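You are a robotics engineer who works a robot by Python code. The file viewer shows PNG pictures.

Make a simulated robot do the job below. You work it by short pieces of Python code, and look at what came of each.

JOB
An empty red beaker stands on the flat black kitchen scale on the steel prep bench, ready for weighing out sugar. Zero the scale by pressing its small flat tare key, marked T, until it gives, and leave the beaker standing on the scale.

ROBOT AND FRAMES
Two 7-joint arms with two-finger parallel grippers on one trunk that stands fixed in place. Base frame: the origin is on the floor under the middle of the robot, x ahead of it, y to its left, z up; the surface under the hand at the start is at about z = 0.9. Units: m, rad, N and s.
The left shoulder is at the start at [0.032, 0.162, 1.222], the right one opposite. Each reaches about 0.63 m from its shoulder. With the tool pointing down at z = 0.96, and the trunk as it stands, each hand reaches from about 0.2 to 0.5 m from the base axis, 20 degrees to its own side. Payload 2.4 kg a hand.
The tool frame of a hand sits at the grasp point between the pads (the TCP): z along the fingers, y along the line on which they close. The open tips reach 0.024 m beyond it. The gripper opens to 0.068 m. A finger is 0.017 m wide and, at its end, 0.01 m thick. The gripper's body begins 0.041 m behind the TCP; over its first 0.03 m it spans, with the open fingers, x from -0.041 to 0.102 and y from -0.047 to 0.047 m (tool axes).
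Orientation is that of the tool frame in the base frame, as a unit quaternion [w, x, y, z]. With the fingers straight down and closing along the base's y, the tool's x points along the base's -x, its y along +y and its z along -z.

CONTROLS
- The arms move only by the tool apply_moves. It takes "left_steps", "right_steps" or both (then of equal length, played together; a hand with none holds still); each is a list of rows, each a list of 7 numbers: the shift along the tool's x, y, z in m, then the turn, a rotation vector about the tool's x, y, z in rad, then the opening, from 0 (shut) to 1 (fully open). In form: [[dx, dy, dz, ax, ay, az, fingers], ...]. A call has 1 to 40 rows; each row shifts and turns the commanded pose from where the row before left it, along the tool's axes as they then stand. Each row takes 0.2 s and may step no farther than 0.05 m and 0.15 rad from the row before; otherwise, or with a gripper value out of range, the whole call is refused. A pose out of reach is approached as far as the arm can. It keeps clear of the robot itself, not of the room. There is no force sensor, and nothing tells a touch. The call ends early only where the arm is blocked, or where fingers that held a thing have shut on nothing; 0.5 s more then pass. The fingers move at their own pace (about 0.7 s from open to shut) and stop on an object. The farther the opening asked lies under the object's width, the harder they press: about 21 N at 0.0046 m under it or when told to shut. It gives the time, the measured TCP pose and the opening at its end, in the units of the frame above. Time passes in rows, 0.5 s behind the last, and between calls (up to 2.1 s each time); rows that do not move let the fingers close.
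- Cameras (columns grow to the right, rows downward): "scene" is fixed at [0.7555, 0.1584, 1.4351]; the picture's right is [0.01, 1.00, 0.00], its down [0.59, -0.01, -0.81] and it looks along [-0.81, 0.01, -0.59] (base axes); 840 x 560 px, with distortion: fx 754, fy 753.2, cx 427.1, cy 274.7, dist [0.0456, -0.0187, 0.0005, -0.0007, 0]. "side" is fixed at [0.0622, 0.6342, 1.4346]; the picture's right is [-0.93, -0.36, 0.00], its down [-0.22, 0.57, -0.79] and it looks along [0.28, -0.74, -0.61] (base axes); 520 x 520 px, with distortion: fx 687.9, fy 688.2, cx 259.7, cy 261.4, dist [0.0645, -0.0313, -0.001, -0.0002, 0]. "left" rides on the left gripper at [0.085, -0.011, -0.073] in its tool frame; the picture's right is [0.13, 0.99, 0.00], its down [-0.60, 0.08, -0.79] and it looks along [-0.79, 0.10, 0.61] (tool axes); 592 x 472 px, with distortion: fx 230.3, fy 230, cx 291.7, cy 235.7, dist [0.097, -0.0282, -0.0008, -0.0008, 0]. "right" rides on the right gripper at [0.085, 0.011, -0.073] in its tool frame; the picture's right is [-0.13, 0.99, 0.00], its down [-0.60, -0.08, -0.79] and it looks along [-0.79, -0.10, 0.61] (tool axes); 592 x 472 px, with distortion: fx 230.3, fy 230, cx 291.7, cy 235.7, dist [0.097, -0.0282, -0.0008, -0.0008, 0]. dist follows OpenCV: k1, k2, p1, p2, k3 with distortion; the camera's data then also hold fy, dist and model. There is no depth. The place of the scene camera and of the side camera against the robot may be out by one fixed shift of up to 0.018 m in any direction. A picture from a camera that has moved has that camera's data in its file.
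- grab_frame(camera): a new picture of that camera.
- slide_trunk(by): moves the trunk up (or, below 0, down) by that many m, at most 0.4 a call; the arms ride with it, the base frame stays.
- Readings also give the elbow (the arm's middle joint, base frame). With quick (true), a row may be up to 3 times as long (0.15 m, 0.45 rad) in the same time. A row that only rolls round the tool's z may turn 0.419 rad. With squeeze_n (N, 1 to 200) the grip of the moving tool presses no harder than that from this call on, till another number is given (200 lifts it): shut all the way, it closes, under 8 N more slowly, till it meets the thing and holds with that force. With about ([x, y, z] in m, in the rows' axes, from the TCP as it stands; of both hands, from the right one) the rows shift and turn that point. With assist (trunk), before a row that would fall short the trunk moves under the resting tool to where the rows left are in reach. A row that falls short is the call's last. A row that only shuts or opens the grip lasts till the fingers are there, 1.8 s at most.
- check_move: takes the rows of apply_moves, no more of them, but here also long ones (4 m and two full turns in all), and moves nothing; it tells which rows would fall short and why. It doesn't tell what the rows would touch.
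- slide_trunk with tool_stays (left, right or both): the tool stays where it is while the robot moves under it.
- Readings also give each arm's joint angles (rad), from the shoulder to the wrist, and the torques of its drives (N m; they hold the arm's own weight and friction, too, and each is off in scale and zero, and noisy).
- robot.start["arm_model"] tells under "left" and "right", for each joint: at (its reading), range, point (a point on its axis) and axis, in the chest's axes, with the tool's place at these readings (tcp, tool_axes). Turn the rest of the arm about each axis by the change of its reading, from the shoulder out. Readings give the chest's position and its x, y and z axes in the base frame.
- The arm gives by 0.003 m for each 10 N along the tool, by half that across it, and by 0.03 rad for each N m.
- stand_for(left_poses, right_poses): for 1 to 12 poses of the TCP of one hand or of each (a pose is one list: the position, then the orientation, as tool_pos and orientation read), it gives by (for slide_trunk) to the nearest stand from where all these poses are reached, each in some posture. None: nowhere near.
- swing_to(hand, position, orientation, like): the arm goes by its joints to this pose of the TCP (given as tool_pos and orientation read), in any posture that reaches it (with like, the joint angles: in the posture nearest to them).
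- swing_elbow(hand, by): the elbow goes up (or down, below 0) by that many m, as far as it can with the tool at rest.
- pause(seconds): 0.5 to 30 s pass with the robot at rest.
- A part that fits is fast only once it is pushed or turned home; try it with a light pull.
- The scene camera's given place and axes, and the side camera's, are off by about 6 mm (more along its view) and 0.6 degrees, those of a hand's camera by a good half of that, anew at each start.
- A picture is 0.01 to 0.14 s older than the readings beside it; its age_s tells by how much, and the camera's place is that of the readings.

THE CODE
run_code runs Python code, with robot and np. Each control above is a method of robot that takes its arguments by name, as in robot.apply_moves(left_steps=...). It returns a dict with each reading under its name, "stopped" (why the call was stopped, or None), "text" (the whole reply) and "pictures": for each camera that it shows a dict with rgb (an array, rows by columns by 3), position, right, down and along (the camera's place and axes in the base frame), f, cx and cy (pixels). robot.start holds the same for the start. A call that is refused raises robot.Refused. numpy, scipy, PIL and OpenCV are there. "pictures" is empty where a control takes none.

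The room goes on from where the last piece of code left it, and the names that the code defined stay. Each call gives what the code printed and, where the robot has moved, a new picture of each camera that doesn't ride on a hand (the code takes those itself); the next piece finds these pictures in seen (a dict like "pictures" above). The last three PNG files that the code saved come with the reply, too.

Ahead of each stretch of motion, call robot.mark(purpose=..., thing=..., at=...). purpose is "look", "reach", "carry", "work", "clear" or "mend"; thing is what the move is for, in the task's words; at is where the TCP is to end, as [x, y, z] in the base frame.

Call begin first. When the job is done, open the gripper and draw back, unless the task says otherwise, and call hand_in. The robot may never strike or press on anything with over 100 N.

Request:
begin()

```text
The code runs in /workdir/runs/start0.
t: 0.0
left_tool_pos: [0.2987, 0.3098, 1.1936]
left_orientation: [-0.001, 0.0, 1.0, -0.002]
left_finger_gap: 0.0679
left_joint angles: [-0.096, 2.136, 0.288, 1.789, 2.138, -1.55, 0.337]
left_joint torques: [4.94, 8.35, 4.74, -2.41, 0.01, -0.09, 0.05]
left_elbow: [0.0768, 0.3571, 1.3499]
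right_tool_pos: [0.3771, 0.0186, 1.1079]
right_orientation: [-0.001, 0.0, 1.0, -0.001]
right_finger_gap: 0.068
right_joint angles: [1.885, 0.175, -1.723, 1.384, -1.299, 1.517, -1.96]
right_joint torques: [9.04, 0.42, 3.27, -0.45, 0.09, 0.02, -0.12]
right_elbow: [0.2659, -0.1778, 1.2815]
trunk travel left (down, up): [-0.436, 0.414]
chest position: [0.0185, 0.0024, 1.2226]
chest axes: [[0.9986, -0.0001, -0.0537], [0.0, 1.0, -0.002], [0.0537, 0.002, 0.9986]]
at 0 s; pictures: scene, side
```

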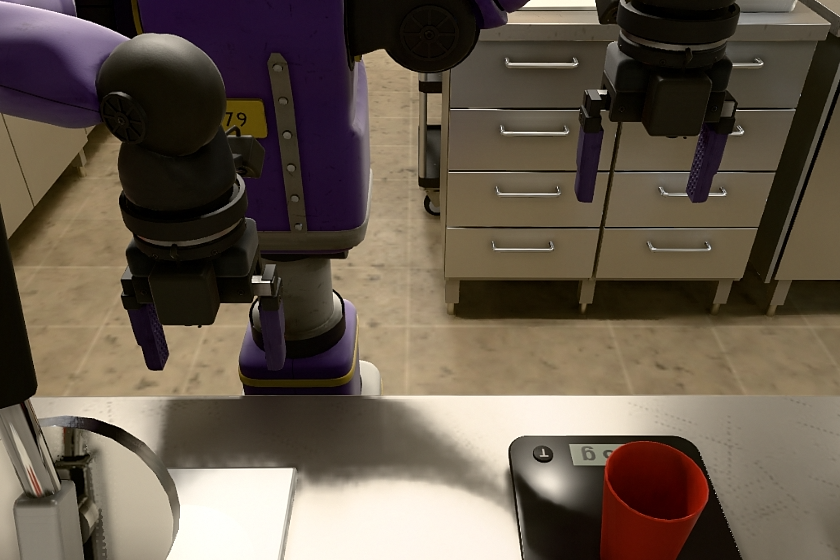

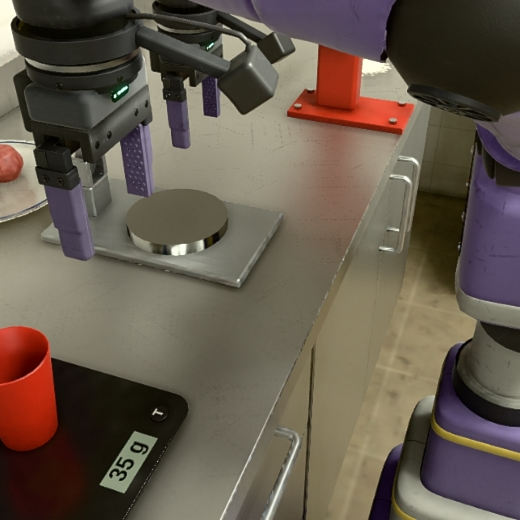

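```python
import cv2
from PIL import Image
print(robot.start.keys())
for k,v in robot.start['pictures'].items():
    print(k,{a:b for a,b in v.items() if a!='rgb'})
print(robot.start['arm_model'])
P=dict(robot.start['pictures'])
r=robot.grab_frame(camera='left'); P['left']=r['pictures']['left']
print({a:b for a,b in P['left'].items() if a!='rgb'})
def crop(p,box,s,name):
    im=Image.fromarray(p['rgb']).crop(box); im=im.resize((im.width*s,im.height*s),Image.BICUBIC); im.save(name)
crop(P['scene'],(490,410,750,560),4,'a.png')
crop(P['side'],(0,320,220,520),4,'b.png')
crop(P['left'],(0,0,592,472),2,'c.png')
```

```text
dict_keys(['stopped', 'text', 't', 'left_tool_pos', 'left_orientation', 'left_finger_gap', 'left_joint angles', 'left_joint torques', 'left_elbow', 'right_tool_pos', 'right_orientation', 'right_finger_gap', 'right_joint angles', 'right_joint torques', 'right_elbow', 'trunk travel left (down, up)', 'chest position', 'chest axes', 'pictures', 'arm_model'])
scene {'position': array([0.7555, 0.1584, 1.4351]), 'right': array([0.0096, 1.    , 0.    ]), 'down': array([ 0.5885, -0.0056, -0.8085]), 'along': array([-0.8084,  0.0077, -0.5885]), 'f': 754.0, 'cx': 427.1, 'cy': 274.7, 'fy': 753.2, 'dist': array([ 0.0456, -0.0187,  0.0005, -0.0007,  0.    ]), 'model': 'radial', 'age_s': 0.029}
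right {'position': array([0.2931, 0.031 , 1.1814]), 'right': array([ 1.301e-01,  9.915e-01, -6.000e-04]), 'down': array([ 0.6053, -0.0789,  0.7921]), 'along': array([ 0.7854, -0.1034, -0.6104]), 'f': 230.3, 'cx': 291.7, 'cy': 235.7, 'fy': 230.0, 'dist': array([ 0.097 , -0.0282, -0.0008, -0.0008,  0.    ]), 'model': 'radial', 'age_s': 0.023}
left {'position': array([0.2128, 0.2997, 1.2674]), 'right': array([-1.288e-01,  9.917e-01, -4.000e-04]), 'down': array([0.6037, 0.0788, 0.7933]), 'along': array([ 0.7867,  0.102 , -0.6088]), 'f': 230.3, 'cx': 291.7, 'cy': 235.7, 'fy': 230.0, 'dist': array([ 0.097 , -0.0282, -0.0008, -0.0008,  0.    ]), 'model': 'radial', 'age_s': 0.031}
side {'position': array([0.0622, 0.6342, 1.4346]), 'right': array([-0.9347, -0.3553,  0.    ]), 'down': array([-0.2168,  0.5702, -0.7924]), 'along': array([ 0.2816, -0.7407, -0.61  ]), 'f': 687.9, 'cx': 259.7, 'cy': 261.4, 'fy': 688.2, 'dist': array([ 0.0645, -0.0313, -0.001 , -0.0002,  0.    ]), 'model': 'radial', 'age_s': 0.027}
{'left': {'at': [-0.09634, 2.13593, 0.28815, 1.78844, 2.13785, -1.54915, 0.33702], 'range': [[-1.15192, 2.96706], [-0.40143, 2.56563], [-2.56563, 2.56563], [0.03491, 2.51327], [-2.86234, 2.86234], [-2.00713, 2.00713], [-3.00197, 3.00197]], 'point': [[0.0146, 0.0987, 0.0003], [0.0146, 0.1598, 0.0005], [0.0181, 0.2203, 0.0388], [0.052, 0.3576, 0.1324], [0.1254, 0.3549, 0.1491], [0.267, 0.3052, 0.1538], [0.2701, 0.3054, 0.0989]], 'axis': [[0.0001, -1.0, -0.002], [0.9958, 0.0003, -0.0919], [-0.0491, -0.8434, -0.535], [0.2084, 0.5152, -0.8314], [-0.9431, 0.3309, -0.0314], [-0.3303, -0.9436, -0.0214], [-0.0571, -0.0026, 0.9984]], 'slides': [False, False, False, False, False, False, False], 'tcp': [0.2765, 0.3057, -0.0119], 'tool_axes': [[-0.9984, 0.0003, -0.0571], [0.0002, 1.0, 0.0027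], [0.0571, 0.0026, -0.9984]]}, 'right': {'at': [1.88443, 0.17453, -1.72247, 1.38335, -1.298, 1.51739, -1.95966], 'range': [[-1.15192, 2.96706], [-0.40143, 2.56563], [-2.56563, 2.56563], [0.03491, 2.51327], [-2.86234, 2.86234], [-2.00713, 2.00713], [-3.00197, 3.00197]], 'point': [[0.0146, -0.1035, -0.0001], [0.0146, -0.1647, -0.0002], [0.0818, -0.1772, 0.0219], [0.2439, -0.1808, 0.0711], [0.2939, -0.1248, 0.0774], [0.351, 0.014, 0.073], [0.3542, 0.0142, 0.0181]], 'axis': [[0.0001, -1.0, -0.002], [0.3127, 0.0019, -0.9498], [0.9354, -0.1742, 0.3076], [-0.2842, 0.1469, 0.9474], [0.3808, 0.9242, -0.029], [-0.9239, 0.3791, -0.0516], [0.057, 0.003, -0.9984]], 'slides': [False, False, False, False, False, False, False], 'tcp': [0.3605, 0.0145, -0.0927], 'tool_axes': [[-0.9984, 0.0, -0.057], [-0.0001, 1.0, 0.003], [0.057, 0.003, -0.9984]]}}
{'position': array([0.2128, 0.2997, 1.2674]), 'right': array([-1.288e-01,  9.917e-01, -4.000e-04]), 'down': array([0.6037, 0.0788, 0.7933]), 'along': array([ 0.7867,  0.102 , -0.6088]), 'f': 230.3, 'cx': 291.7, 'cy': 235.7, 'fy': 230.0, 'dist': array([ 0.097 , -0.0282, -0.0008, -0.0008,  0.    ]), 'model': 'radial', 'age_s': 0.031}
at 0 s; pictures: a.png, b.png, c.png
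```

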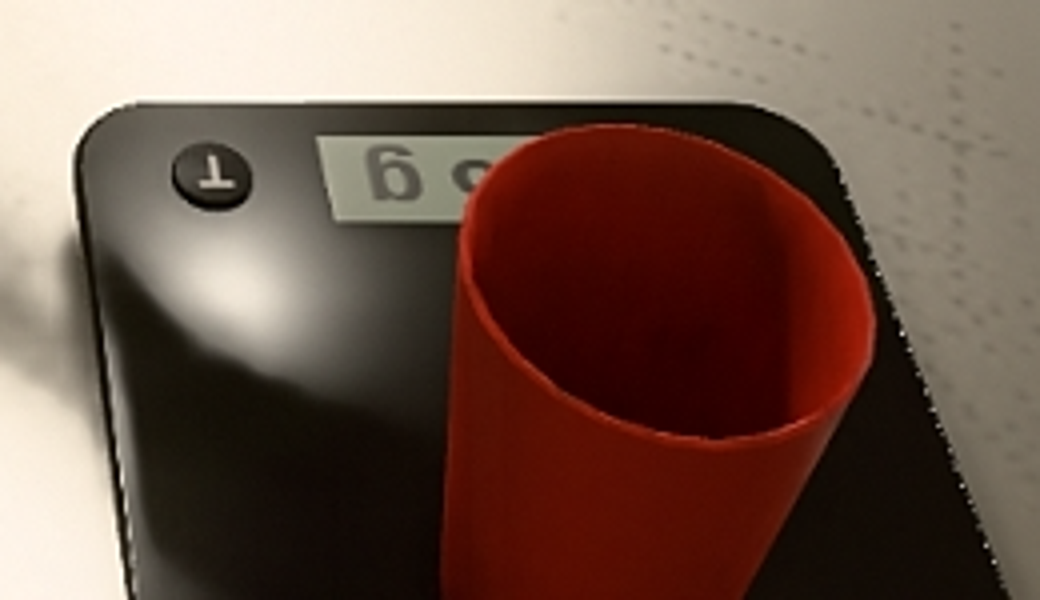

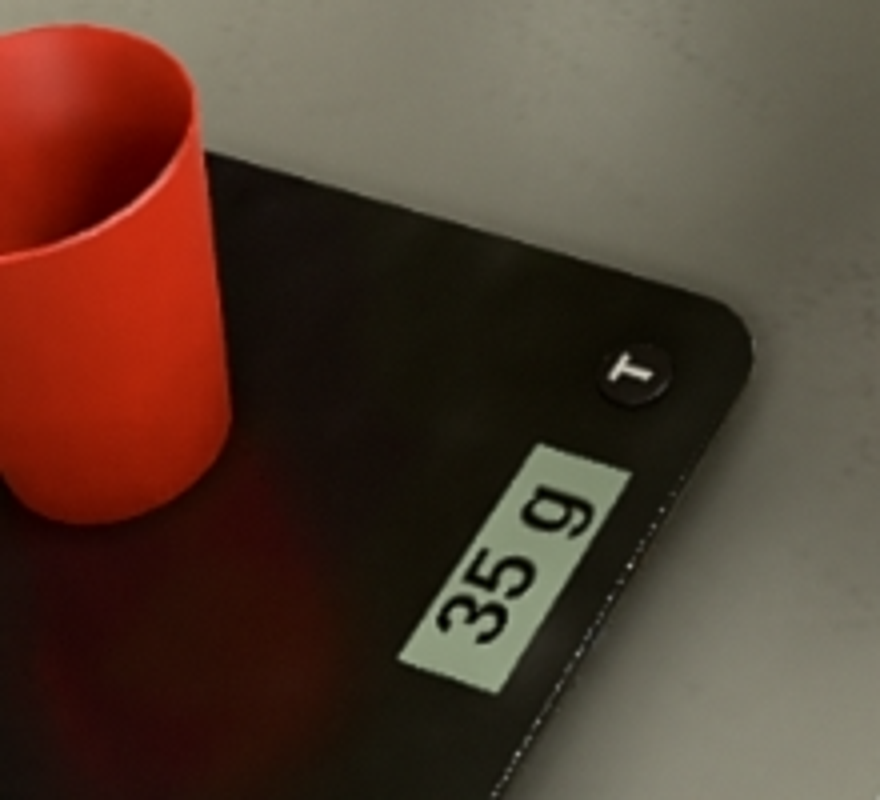

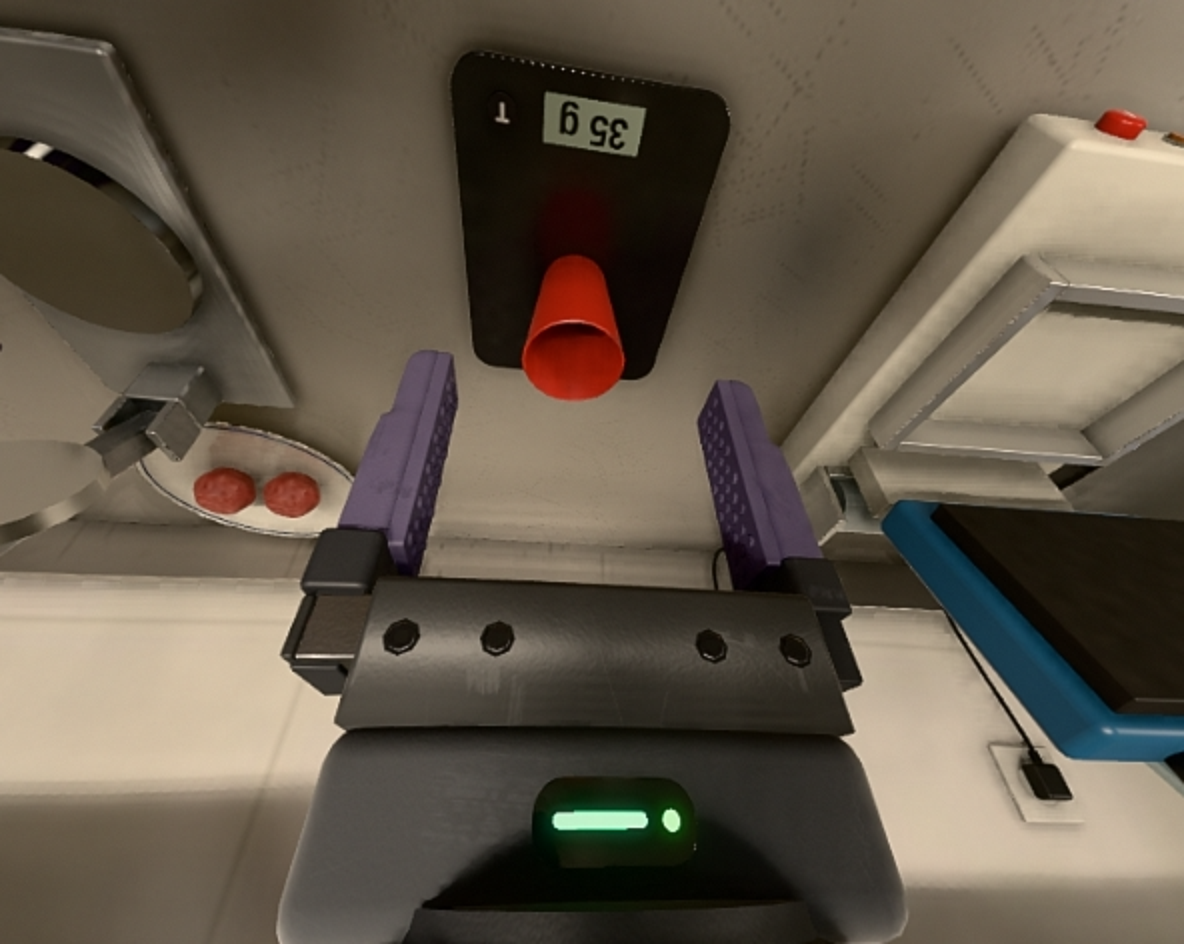

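```python
from scipy.spatial.transform import Rotation as Rot
def K(p): return np.array([[p['f'],0,p['cx']],[0,p['fy'],p['cy']],[0,0,1]])
def Rm(p):
    M=np.array([p['right'],p['down'],p['along']]).T
    u,s,v=np.linalg.svd(M); return u@v
def ray(p,uv):
    n=cv2.undistortPointsIter(np.array([[uv]],float),K(p),np.array(p['dist']),None,None,(3,100,1e-9))[0,0]
    d=Rm(p)@np.array([n[0],n[1],1]); return np.array(p['position']),d/np.linalg.norm(d)
def proj(p,X):
    c=(np.atleast_2d(X)-p['position'])@Rm(p)
    return cv2.projectPoints(c,np.zeros(3),np.zeros(3),K(p),np.array(p['dist']))[0][:,0]
def tri(obs):
    A=np.zeros((3,3));b=np.zeros(3);rs=[]
    for p,uv in obs:
        o,d=ray(p,uv);M=np.eye(3)-np.outer(d,d);A+=M;b+=M@o;rs.append((o,M))
    X=np.linalg.solve(A,b); return X.round(4),[round(float(np.linalg.norm(M@(X-o))),4) for o,M in rs]
def onz(p,uv,z):
    o,d=ray(p,uv); return (o+d*(z-o[2])/d[2]).round(4)
sc=lambda x,y:(490+(x+.5)/4-.5,410+(y+.5)/4-.5)
sd=lambda x,y:((x+.5)/4-.5,320+(y+.5)/4-.5)
lf=lambda x,y:((x+.5)/2-.5,(y+.5)/2-.5)
pts={'T':(sc(214,173),sd(633,372),lf(502,111)),
'dnr':(sc(316,136),sd(632,474),lf(545,92)),
'dfr':(sc(336,220),sd(539,444),lf(543,141))}
for k,(a,b,c) in pts.items():
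    print(k,tri([(P['scene'],a),(P['side'],b)]),tri([(P['scene'],a),(P['side'],b),(P['left'],c)]),tri([(P['scene'],a),(P['left'],c)]),tri([(P['side'],b),(P['left'],c)]))
crop(P['right'],(0,0,592,472),2,'c.png')
crop(P['scene'],(540,60,780,240),4,'a.png')
crop(P['side'],(0,90,240,290),4,'b.png')
```

```text
T (array([0.309 , 0.2634, 0.9163]), [0.0019, 0.0019]) (array([0.3121, 0.2634, 0.9185]), [0.001, 0.0046, 0.0042]) (array([0.3154, 0.2638, 0.922 ]), [0.0001, 0.0001]) (array([0.3125, 0.2623, 0.9169]), [0.0044, 0.0044])
dnr (array([0.2964, 0.2883, 0.9138]), [0.0018, 0.0018]) (array([0.2999, 0.2882, 0.916 ]), [0.0008, 0.005, 0.0048]) (array([0.3037, 0.2883, 0.9203]), [0.0004, 0.0004]) (array([0.3006, 0.2872, 0.914 ]), [0.0049, 0.0049])
dfr (array([0.3205, 0.2886, 0.9143]), [0.0018, 0.0018]) (array([0.3237, 0.2884, 0.9166]), [0.0009, 0.0047, 0.0044]) (array([0.3271, 0.2886, 0.9204]), [0.0002, 0.0002]) (array([0.3242, 0.2875, 0.9151]), [0.0045, 0.0045])
at 0 s; pictures: c.png, a.png, b.png
```

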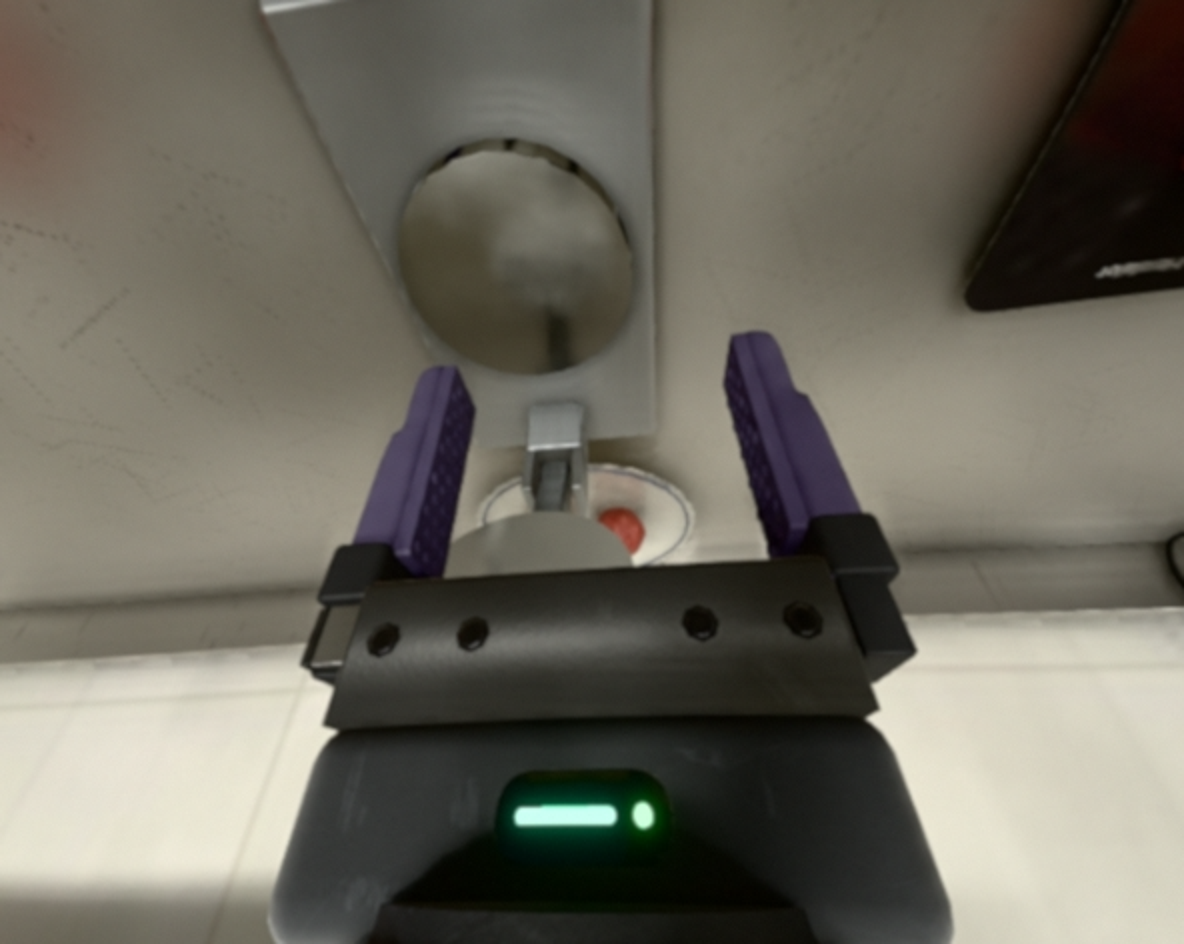

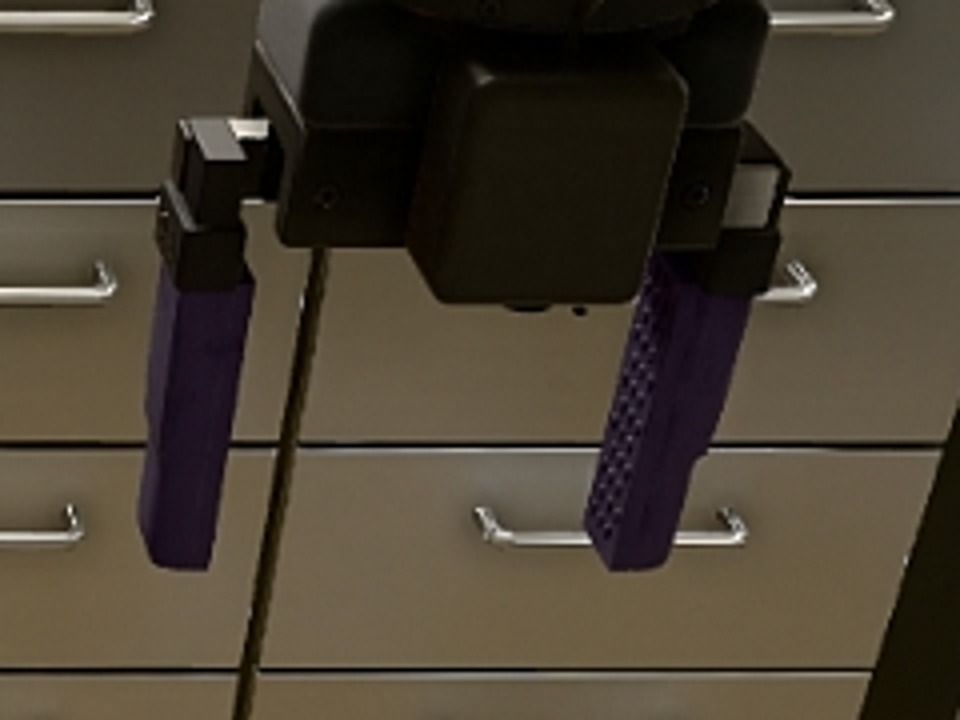

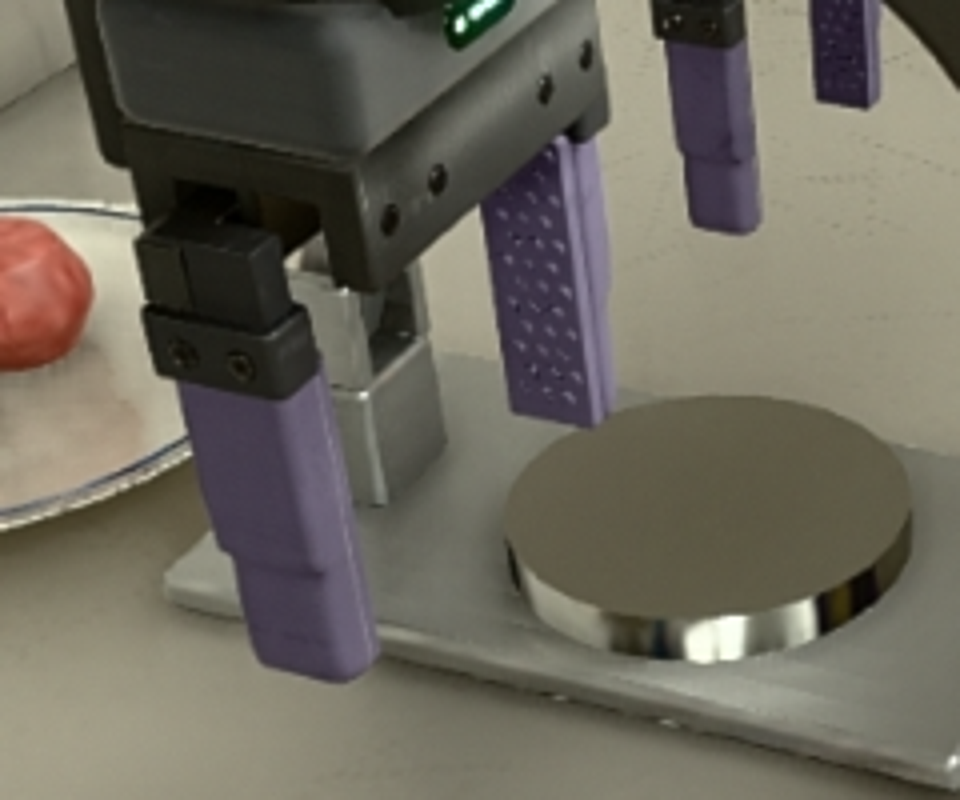

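```python
from scipy.optimize import least_squares
# beaker rim
rim_sc=[sc(*q) for q in [(600,125),(500,165),(461,240),(500,340),(600,420),(720,447),(830,415),(874,320),(820,215),(720,152)]]
rim_lf=[lf(*q) for q in [(523,358),(573,319),(624,360),(575,400),(538,331),(610,388)]]
rim_sd=[sd(*q) for q in [(80,25),(160,48),(196,110),(150,200),(60,250),(5,262),(10,37)]]
def res(x):
    o=[]
    for p,L in ((P['scene'],rim_sc),(P['left'],rim_lf),(P['side'],rim_sd)):
        for uv in L:
            oo,d=ray(p,uv);X=oo+d*(x[2]-oo[2])/d[2];o.append(np.hypot(X[0]-x[0],X[1]-x[1])-x[3])
    return o
s=least_squares(res,[.41,.33,1.02,.035]);print(s.x,np.round(s.fun,4))
for q in [(173,175),(253,177),(212,143),(213,203),(213,211)]: print(onz(P['scene'],sc(*q),0.922))
def Rq(q): return Rot.from_quat([q[1],q[2],q[3],q[0]]).as_matrix()
def overlay(p,st,box,s,name,hands=('left',),extra=None):
    im=np.array(Image.fromarray(p['rgb']).crop(box).resize(((box[2]-box[0])*s,(box[3]-box[1])*s),Image.BICUBIC))
    for h in hands:
        R=Rq(st[h+'_orientation']);t=np.array(st[h+'_tool_pos']);g=st[h+'_finger_gap']/2
        for sg in (1,-1):
            L=np.array([[-.0085,sg*g,.024],[.0085,sg*g,.024],[.0085,sg*(g+.01),.024],[-.0085,sg*(g+.01),.024]])
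            uv=(proj(p,L@R.T+t)-box[:2]+.5)*s-.5
            cv2.polylines(im,[uv.round().astype(np.int32)],True,(0,255,0),1)
    if extra is not None:
        for uv in (proj(p,extra)-box[:2]+.5)*s-.5: cv2.circle(im,tuple(int(round(a)) for a in uv),3,(0,255,255),1)
    Image.fromarray(im).save(name)
overlay(P['scene'],robot.start,(560,130,740,230),6,'a.png')
overlay(P['side'],robot.start,(40,90,240,290),5,'b.png',('left','right'))
overlay(P['left'],robot.start,(180,140,400,260),5,'c.png')
```

```text
[0.41629653 0.32019096 1.01200722 0.03494533] [-0.0002 -0.0005 -0.     -0.001  -0.0009 -0.0012 -0.0011 -0.0011 -0.0015
 -0.0021  0.0009 -0.0047 -0.0015  0.0041 -0.0029  0.0019  0.0008  0.0024
  0.0035  0.0039  0.0024  0.0011 -0.0023]
[0.3159 0.2547 0.922 ]
[0.3165 0.272  0.922 ]
[0.3069 0.2643 0.922 ]
[0.3236 0.2623 0.922 ]
[0.3258 0.262  0.922 ]
at 0 s; pictures: a.png, b.png, c.png
```

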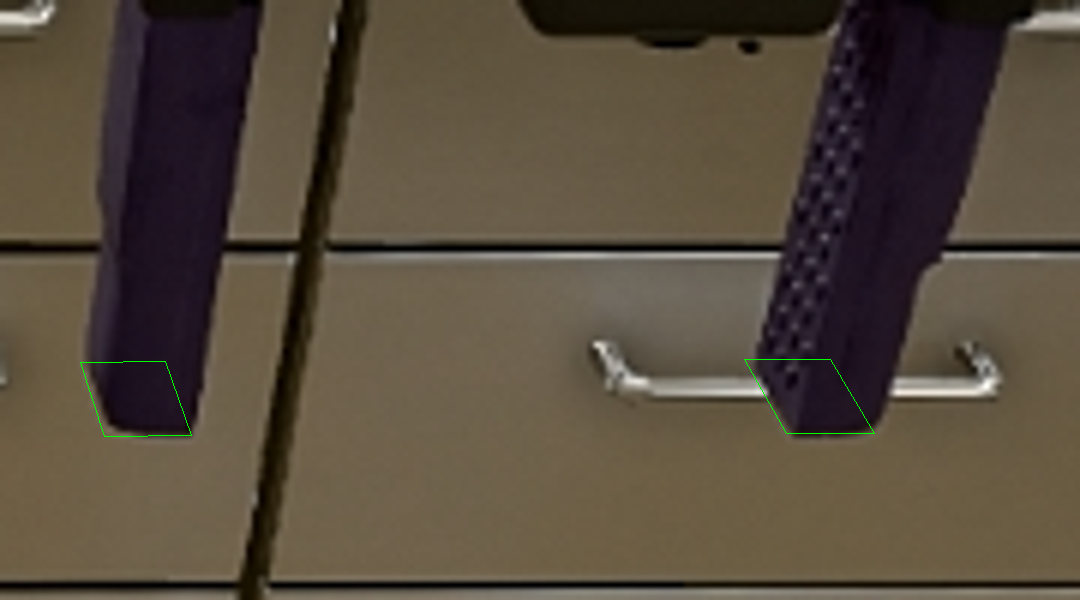

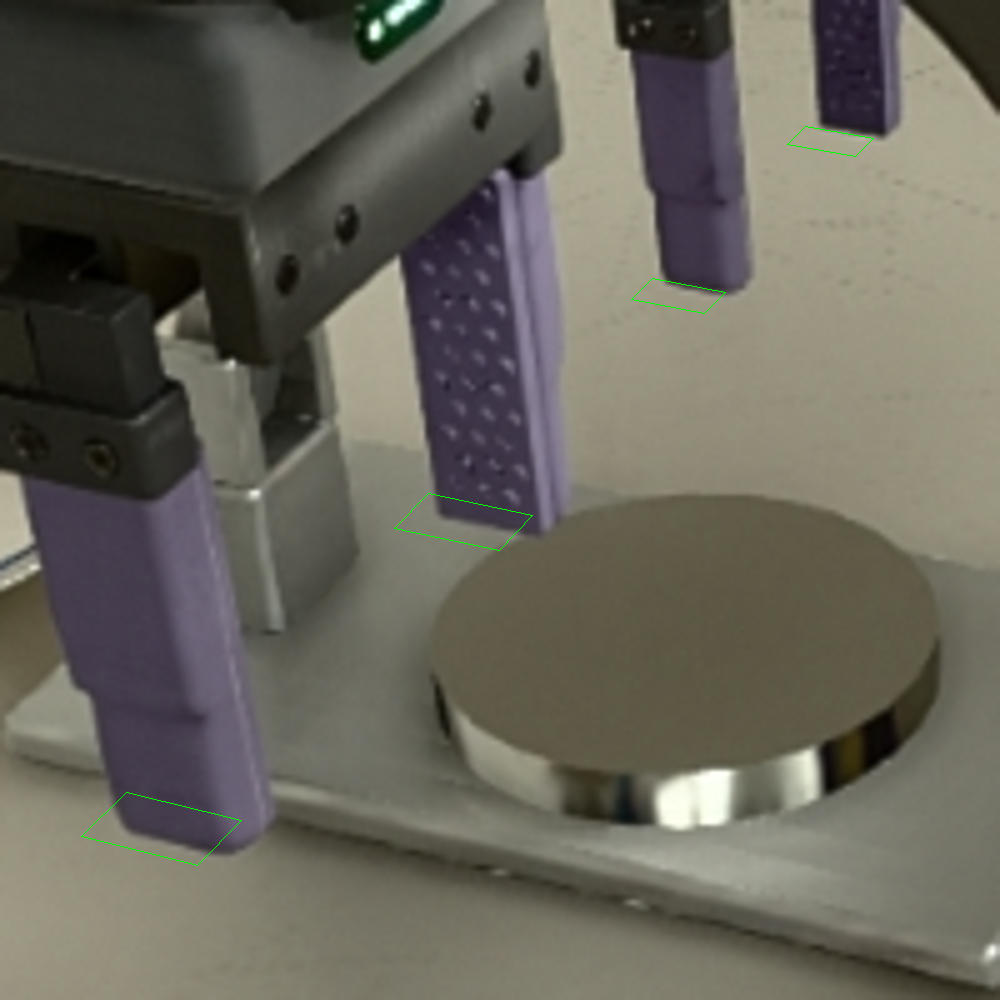

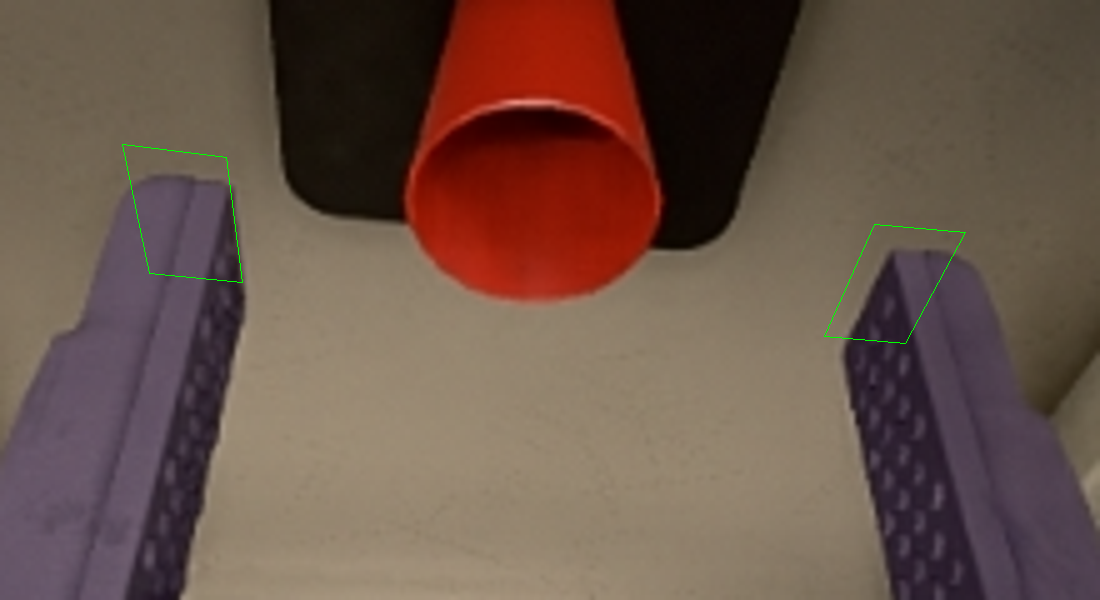

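```python
cur_p=np.array(robot.start['left_tool_pos']);cur_R=Rq(robot.start['left_orientation'])
def rows_to(p0,p1,n,g0,g1,R=None):
    R=cur_R if R is None else R
    t=np.linspace(0,1,n+1);s=3*t**2-2*t**3
    d=R.T@(np.array(p1)-np.array(p0))
    return [list(map(float,d*(s[i+1]-s[i])))+[0,0,0,float(g0+(g1-g0)*min(1,(i+1)/max(1,n*0.6)))] for i in range(n)]
tgt=np.array([0.315,0.263,0.972])
rows=rows_to(cur_p,tgt,10,1,0)
c=robot.check_move(left_steps=rows+[list(map(float,cur_R.T@np.array([0,0,-.035])))+[0,0,0,0]]);print(c['text'])
```

```text
every row is in reach
at 0 s; pictures: scene, side
```

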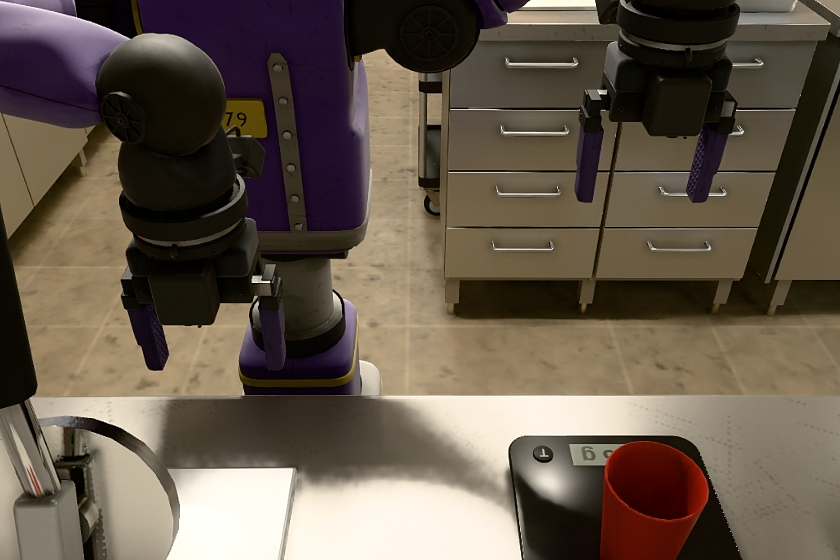

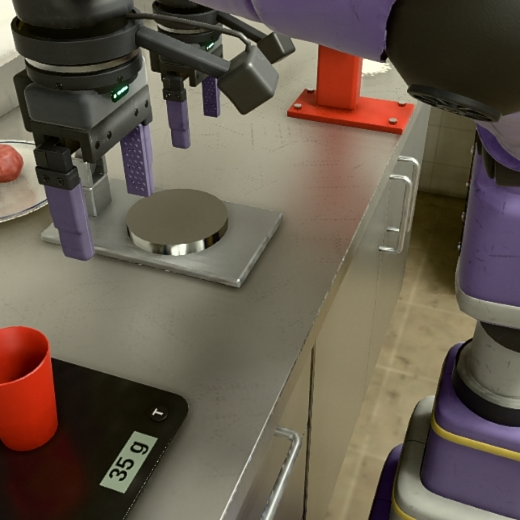

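```python
robot.mark(purpose='reach',thing='tare key marked T',at=tgt.tolist())
r1=robot.apply_moves(left_steps=rows);print(r1['text']);cur_p=tgt.copy()
def grab(): return {c:robot.grab_frame(camera=c)['pictures'][c] for c in ('scene','side','left')}
P1=grab()
overlay(P1['scene'],r1,(480,370,640,490),6,'a.png')
overlay(P1['side'],r1,(80,330,230,500),6,'b.png')
overlay(P1['left'],r1,(0,0,592,472),2,'c.png')
```

```text
t: 3.1
left_tool_pos: [0.3146, 0.2633, 0.9726]
left_orientation: [-0.002, 0.0, 1.0, -0.002]
left_finger_gap: 0.0
left_joint angles: [-0.885, 2.243, 0.312, 1.93, 1.754, -0.777, 0.703]
left_joint torques: [7.01, 3.6, 3.75, -1.15, -0.01, -0.08, 0.02]
left_elbow: [0.1724, 0.3425, 1.2974]
right_tool_pos: [0.3771, 0.0186, 1.1081]
right_orientation: [-0.001, 0.0, 1.0, -0.001]
right_finger_gap: 0.068
right_joint angles: [1.885, 0.173, -1.723, 1.384, -1.297, 1.518, -1.958]
right_joint torques: [9.15, 0.44, 3.17, -0.43, 0.09, 0.0, -0.1]
right_elbow: [0.2659, -0.1778, 1.2815]
left joints allow a turn about the tool's z of: [3.665, -2.443]
trunk travel left (down, up): [-0.436, 0.414]
chest position: [0.019, 0.0021, 1.2226]
chest axes: [[0.9985, -0.0001, -0.0542], [0.0, 1.0, -0.0017], [0.0542, 0.0017, 0.9985]]
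at 3 s; pictures: scene, side, a.png, b.png, c.png
```

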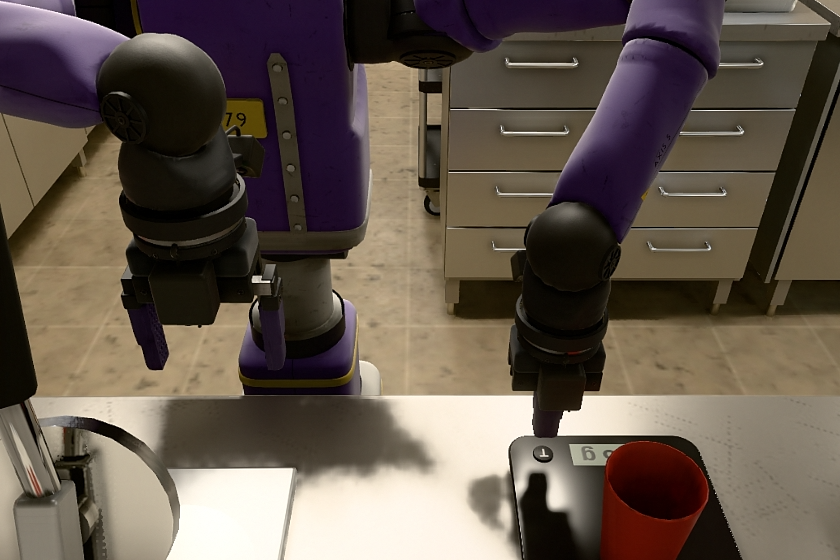

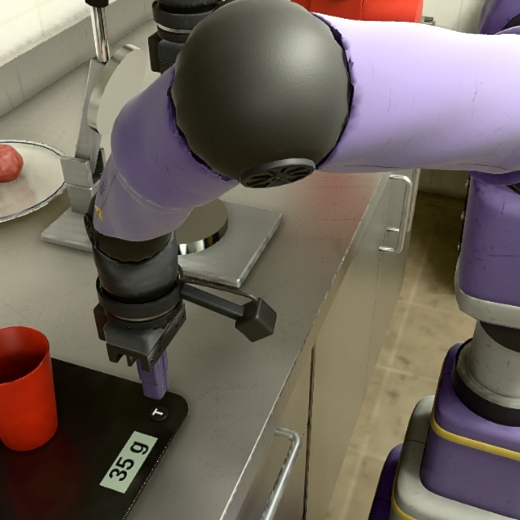

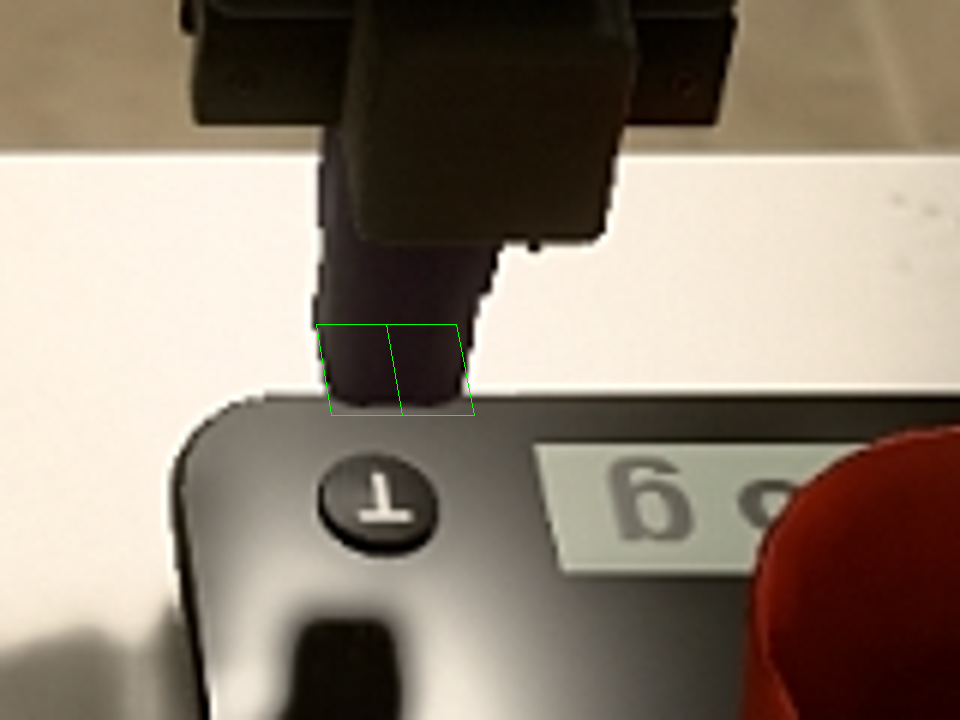

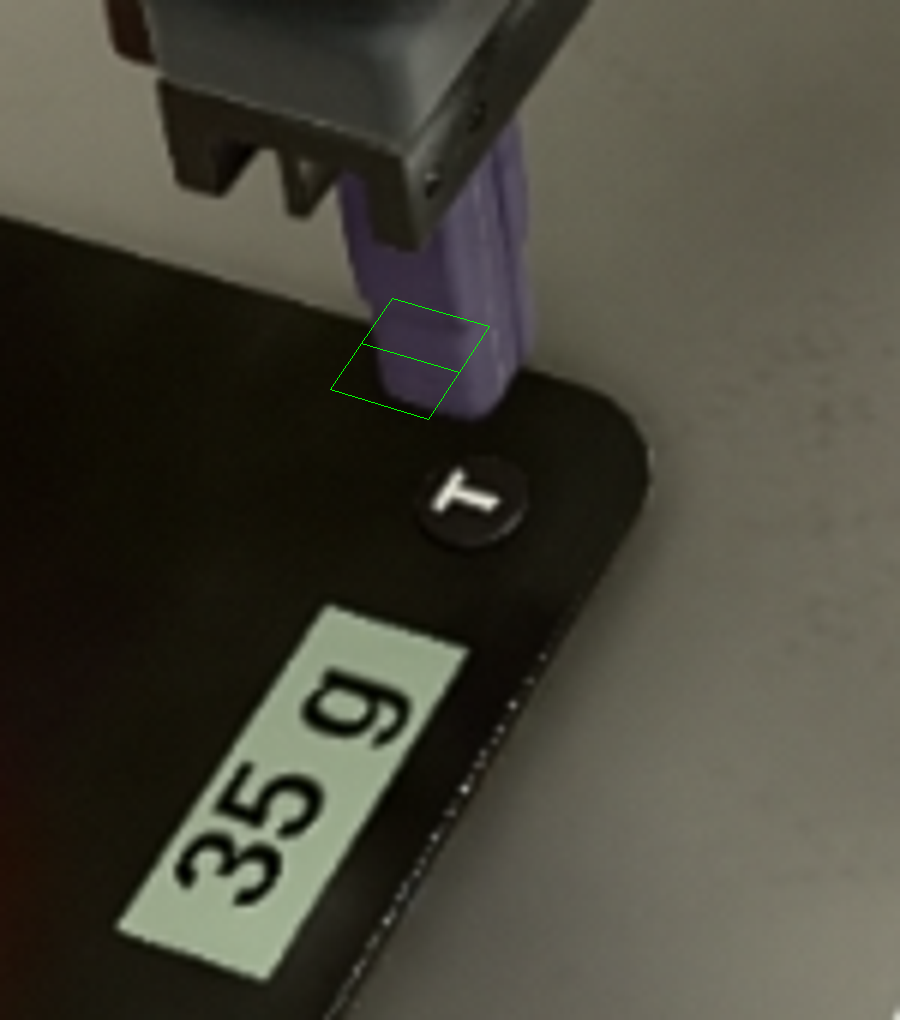

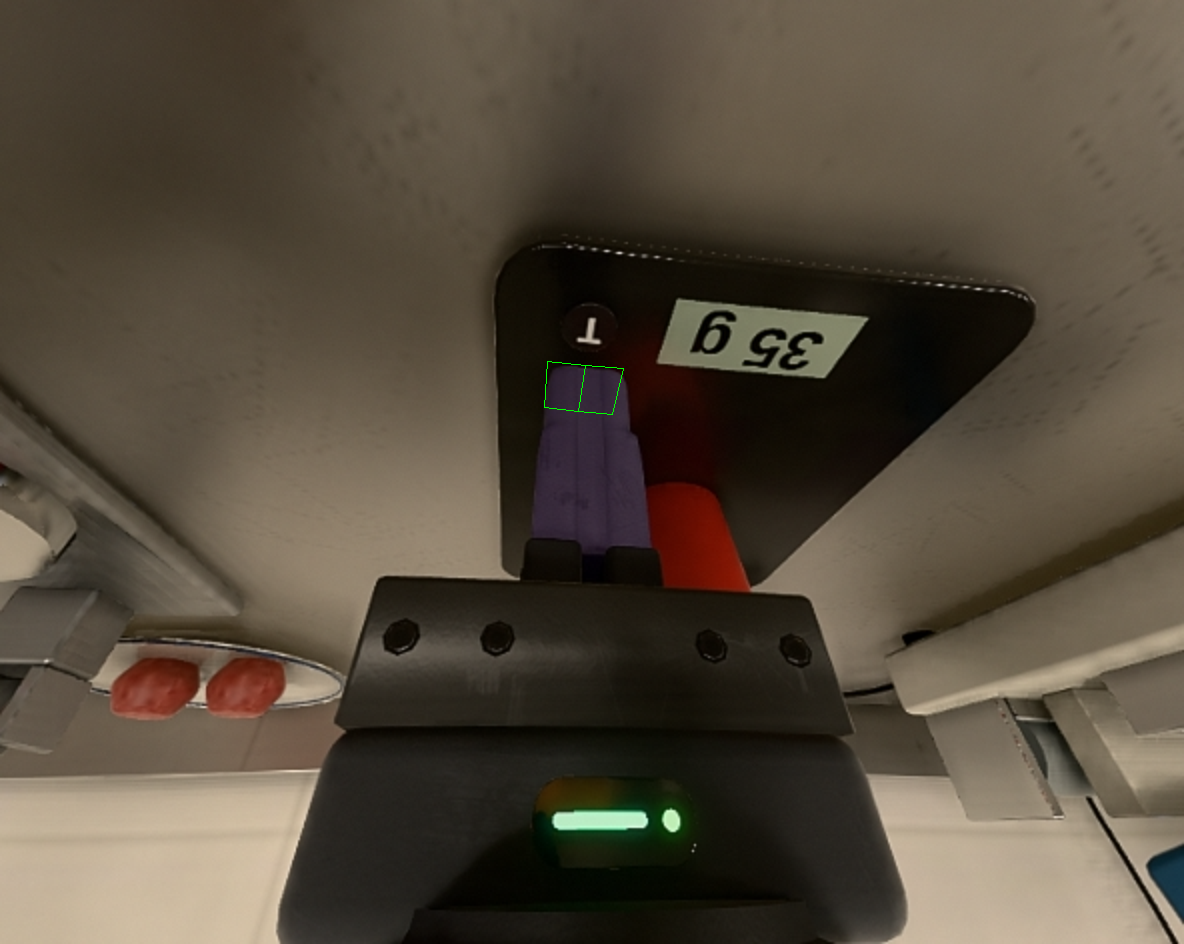

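```python
a,b,c=pts['T']
c1=lf(590,329)
print(tri([(P['scene'],a),(P1['left'],c1)]))
print(tri([(P['left'],c),(P1['left'],c1)]))
# corrected by the finger offsets
a2=(a[0]+1,a[1]+1);b2=(b[0]-7.8,b[1]-1.2);c2=(c1[0]-2,c1[1]-1)
print(tri([(P['scene'],a2),(P['side'],b2),(P1['left'],c2)]),tri([(P['scene'],a2),(P['side'],b2)]))
overlay(P1['left'],r1,(250,130,350,230),10,'c.png')
crop(P1['scene'],(520,430,570,475),18,'a.png')
crop(P1['side'],(135,385,185,430),18,'b.png')
```

```text
(array([0.3143, 0.2648, 0.9209]), [0.0009, 0.0009])
(array([0.3152, 0.2648, 0.9208]), [0.0011, 0.0011])
(array([0.3145, 0.2648, 0.9196]), [0.0001, 0.0003, 0.0004]) (array([0.3143, 0.2649, 0.9194]), [0.0001, 0.0001])
at 3 s; pictures: c.png, a.png, b.png
```

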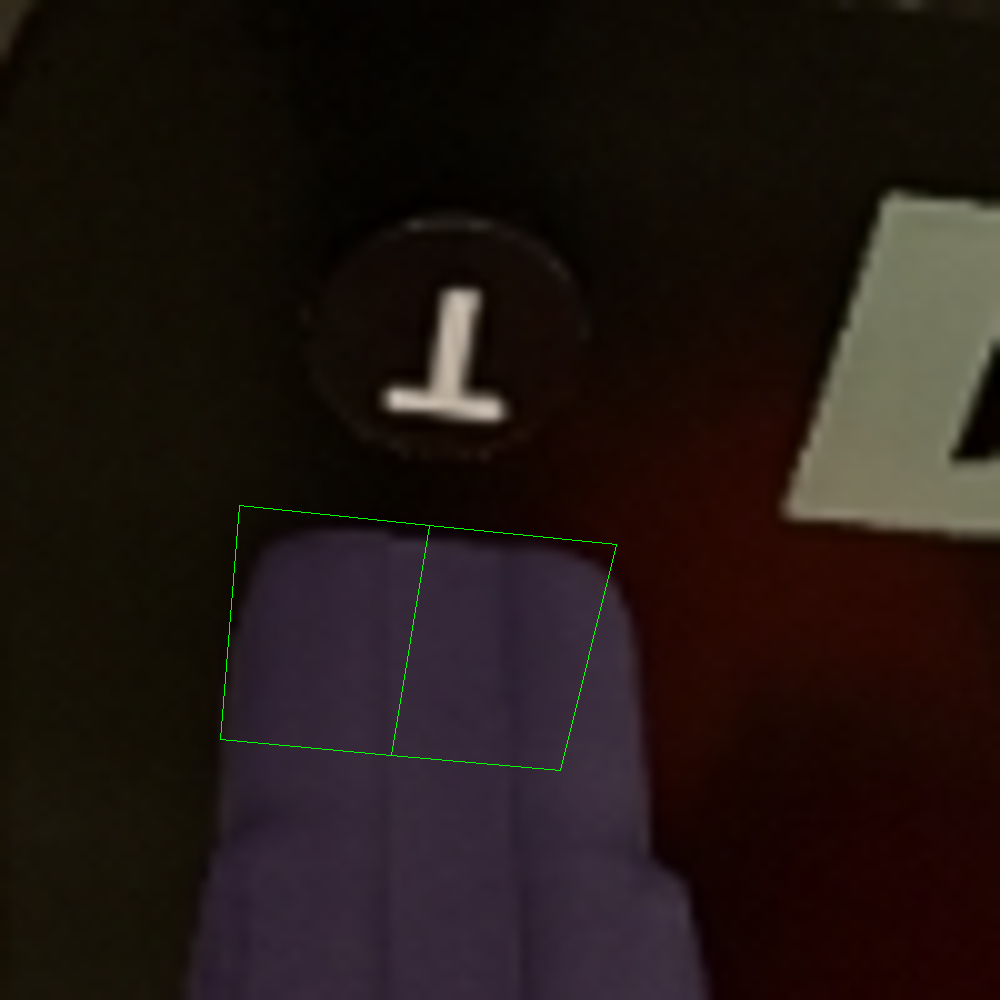

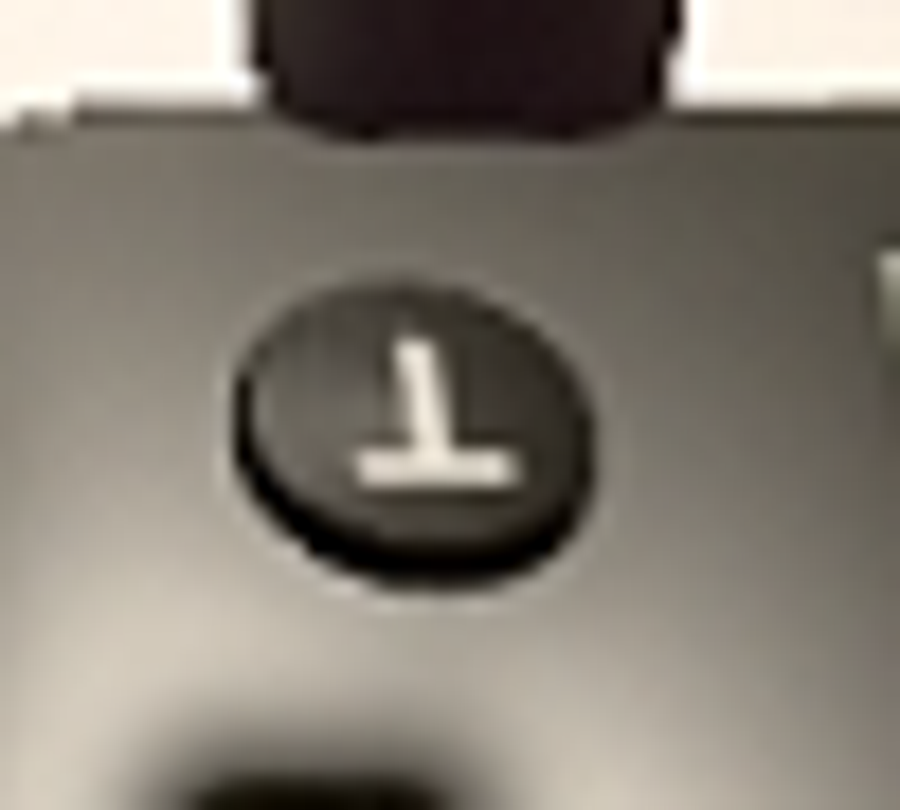

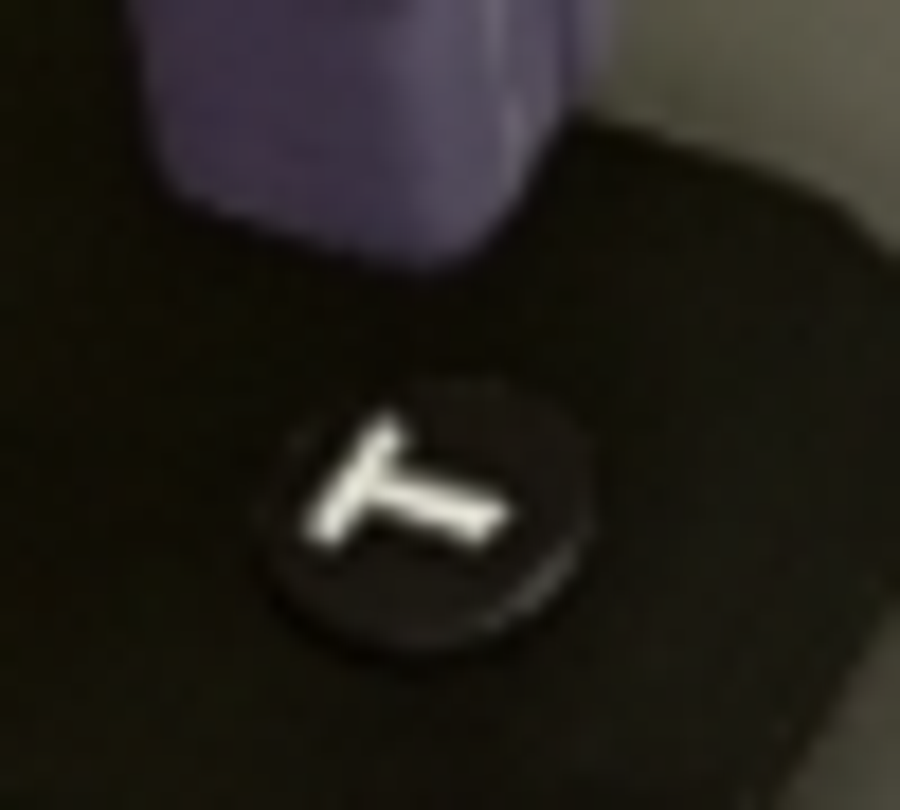

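```python
def path_rows(ps,g):
    out=[];p=cur_p
    for i,q in enumerate(ps):
        q=np.array(q);out.append(list(map(float,cur_R.T@(q-p)))+[0,0,0,float(g[i] if hasattr(g,'__len__') else g)]);p=q
    return out
ps=[[.315,.2636,.966],[.3149,.2643,.957],[.3149,.2645,.950],[.3149,.2645,.946],[.3149,.2645,.9435],[.3149,.2645,.9415],[.3149,.2645,.940]]
robot.mark(purpose='work',thing='tare key marked T',at=ps[-1])
r2=robot.apply_moves(left_steps=path_rows(ps,0));print(r2['text']);cur_p=np.array(ps[-1])
P2=grab()
crop(P2['scene'],(480,370,640,490),6,'a.png')
crop(P2['side'],(80,330,230,500),6,'b.png')
crop(P2['left'],(220,110,480,290),4,'c.png')
```

```text
t: 4.9
left_tool_pos: [0.3138, 0.2646, 0.9426]
left_orientation: [-0.001, 0.0, 1.0, -0.002]
left_finger_gap: 0.0
left_joint angles: [-1.018, 2.274, 0.326, 1.868, 1.71, -0.688, 0.726]
left_joint torques: [4.6, 3.27, 2.24, -0.67, 0.07, -0.13, -0.02]
left_elbow: [0.1857, 0.3372, 1.2763]
right_tool_pos: [0.3769, 0.0185, 1.1082]
right_orientation: [-0.001, 0.0, 1.0, -0.001]
right_finger_gap: 0.068
right_joint angles: [1.885, 0.171, -1.723, 1.381, -1.297, 1.52, -1.958]
right_joint torques: [8.68, 0.04, 3.31, -0.7, 0.06, 0.04, -0.14]
right_elbow: [0.2659, -0.1778, 1.2815]
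left joints allow a turn about the tool's z of: [3.665, -2.443]
trunk travel left (down, up): [-0.436, 0.414]
chest position: [0.0179, 0.0007, 1.2232]
chest axes: [[0.9986, -0.0001, -0.0538], [0.0, 1.0, -0.0013], [0.0538, 0.0013, 0.9986]]
at 5 s; pictures: scene, side, a.png, b.png, c.png
```

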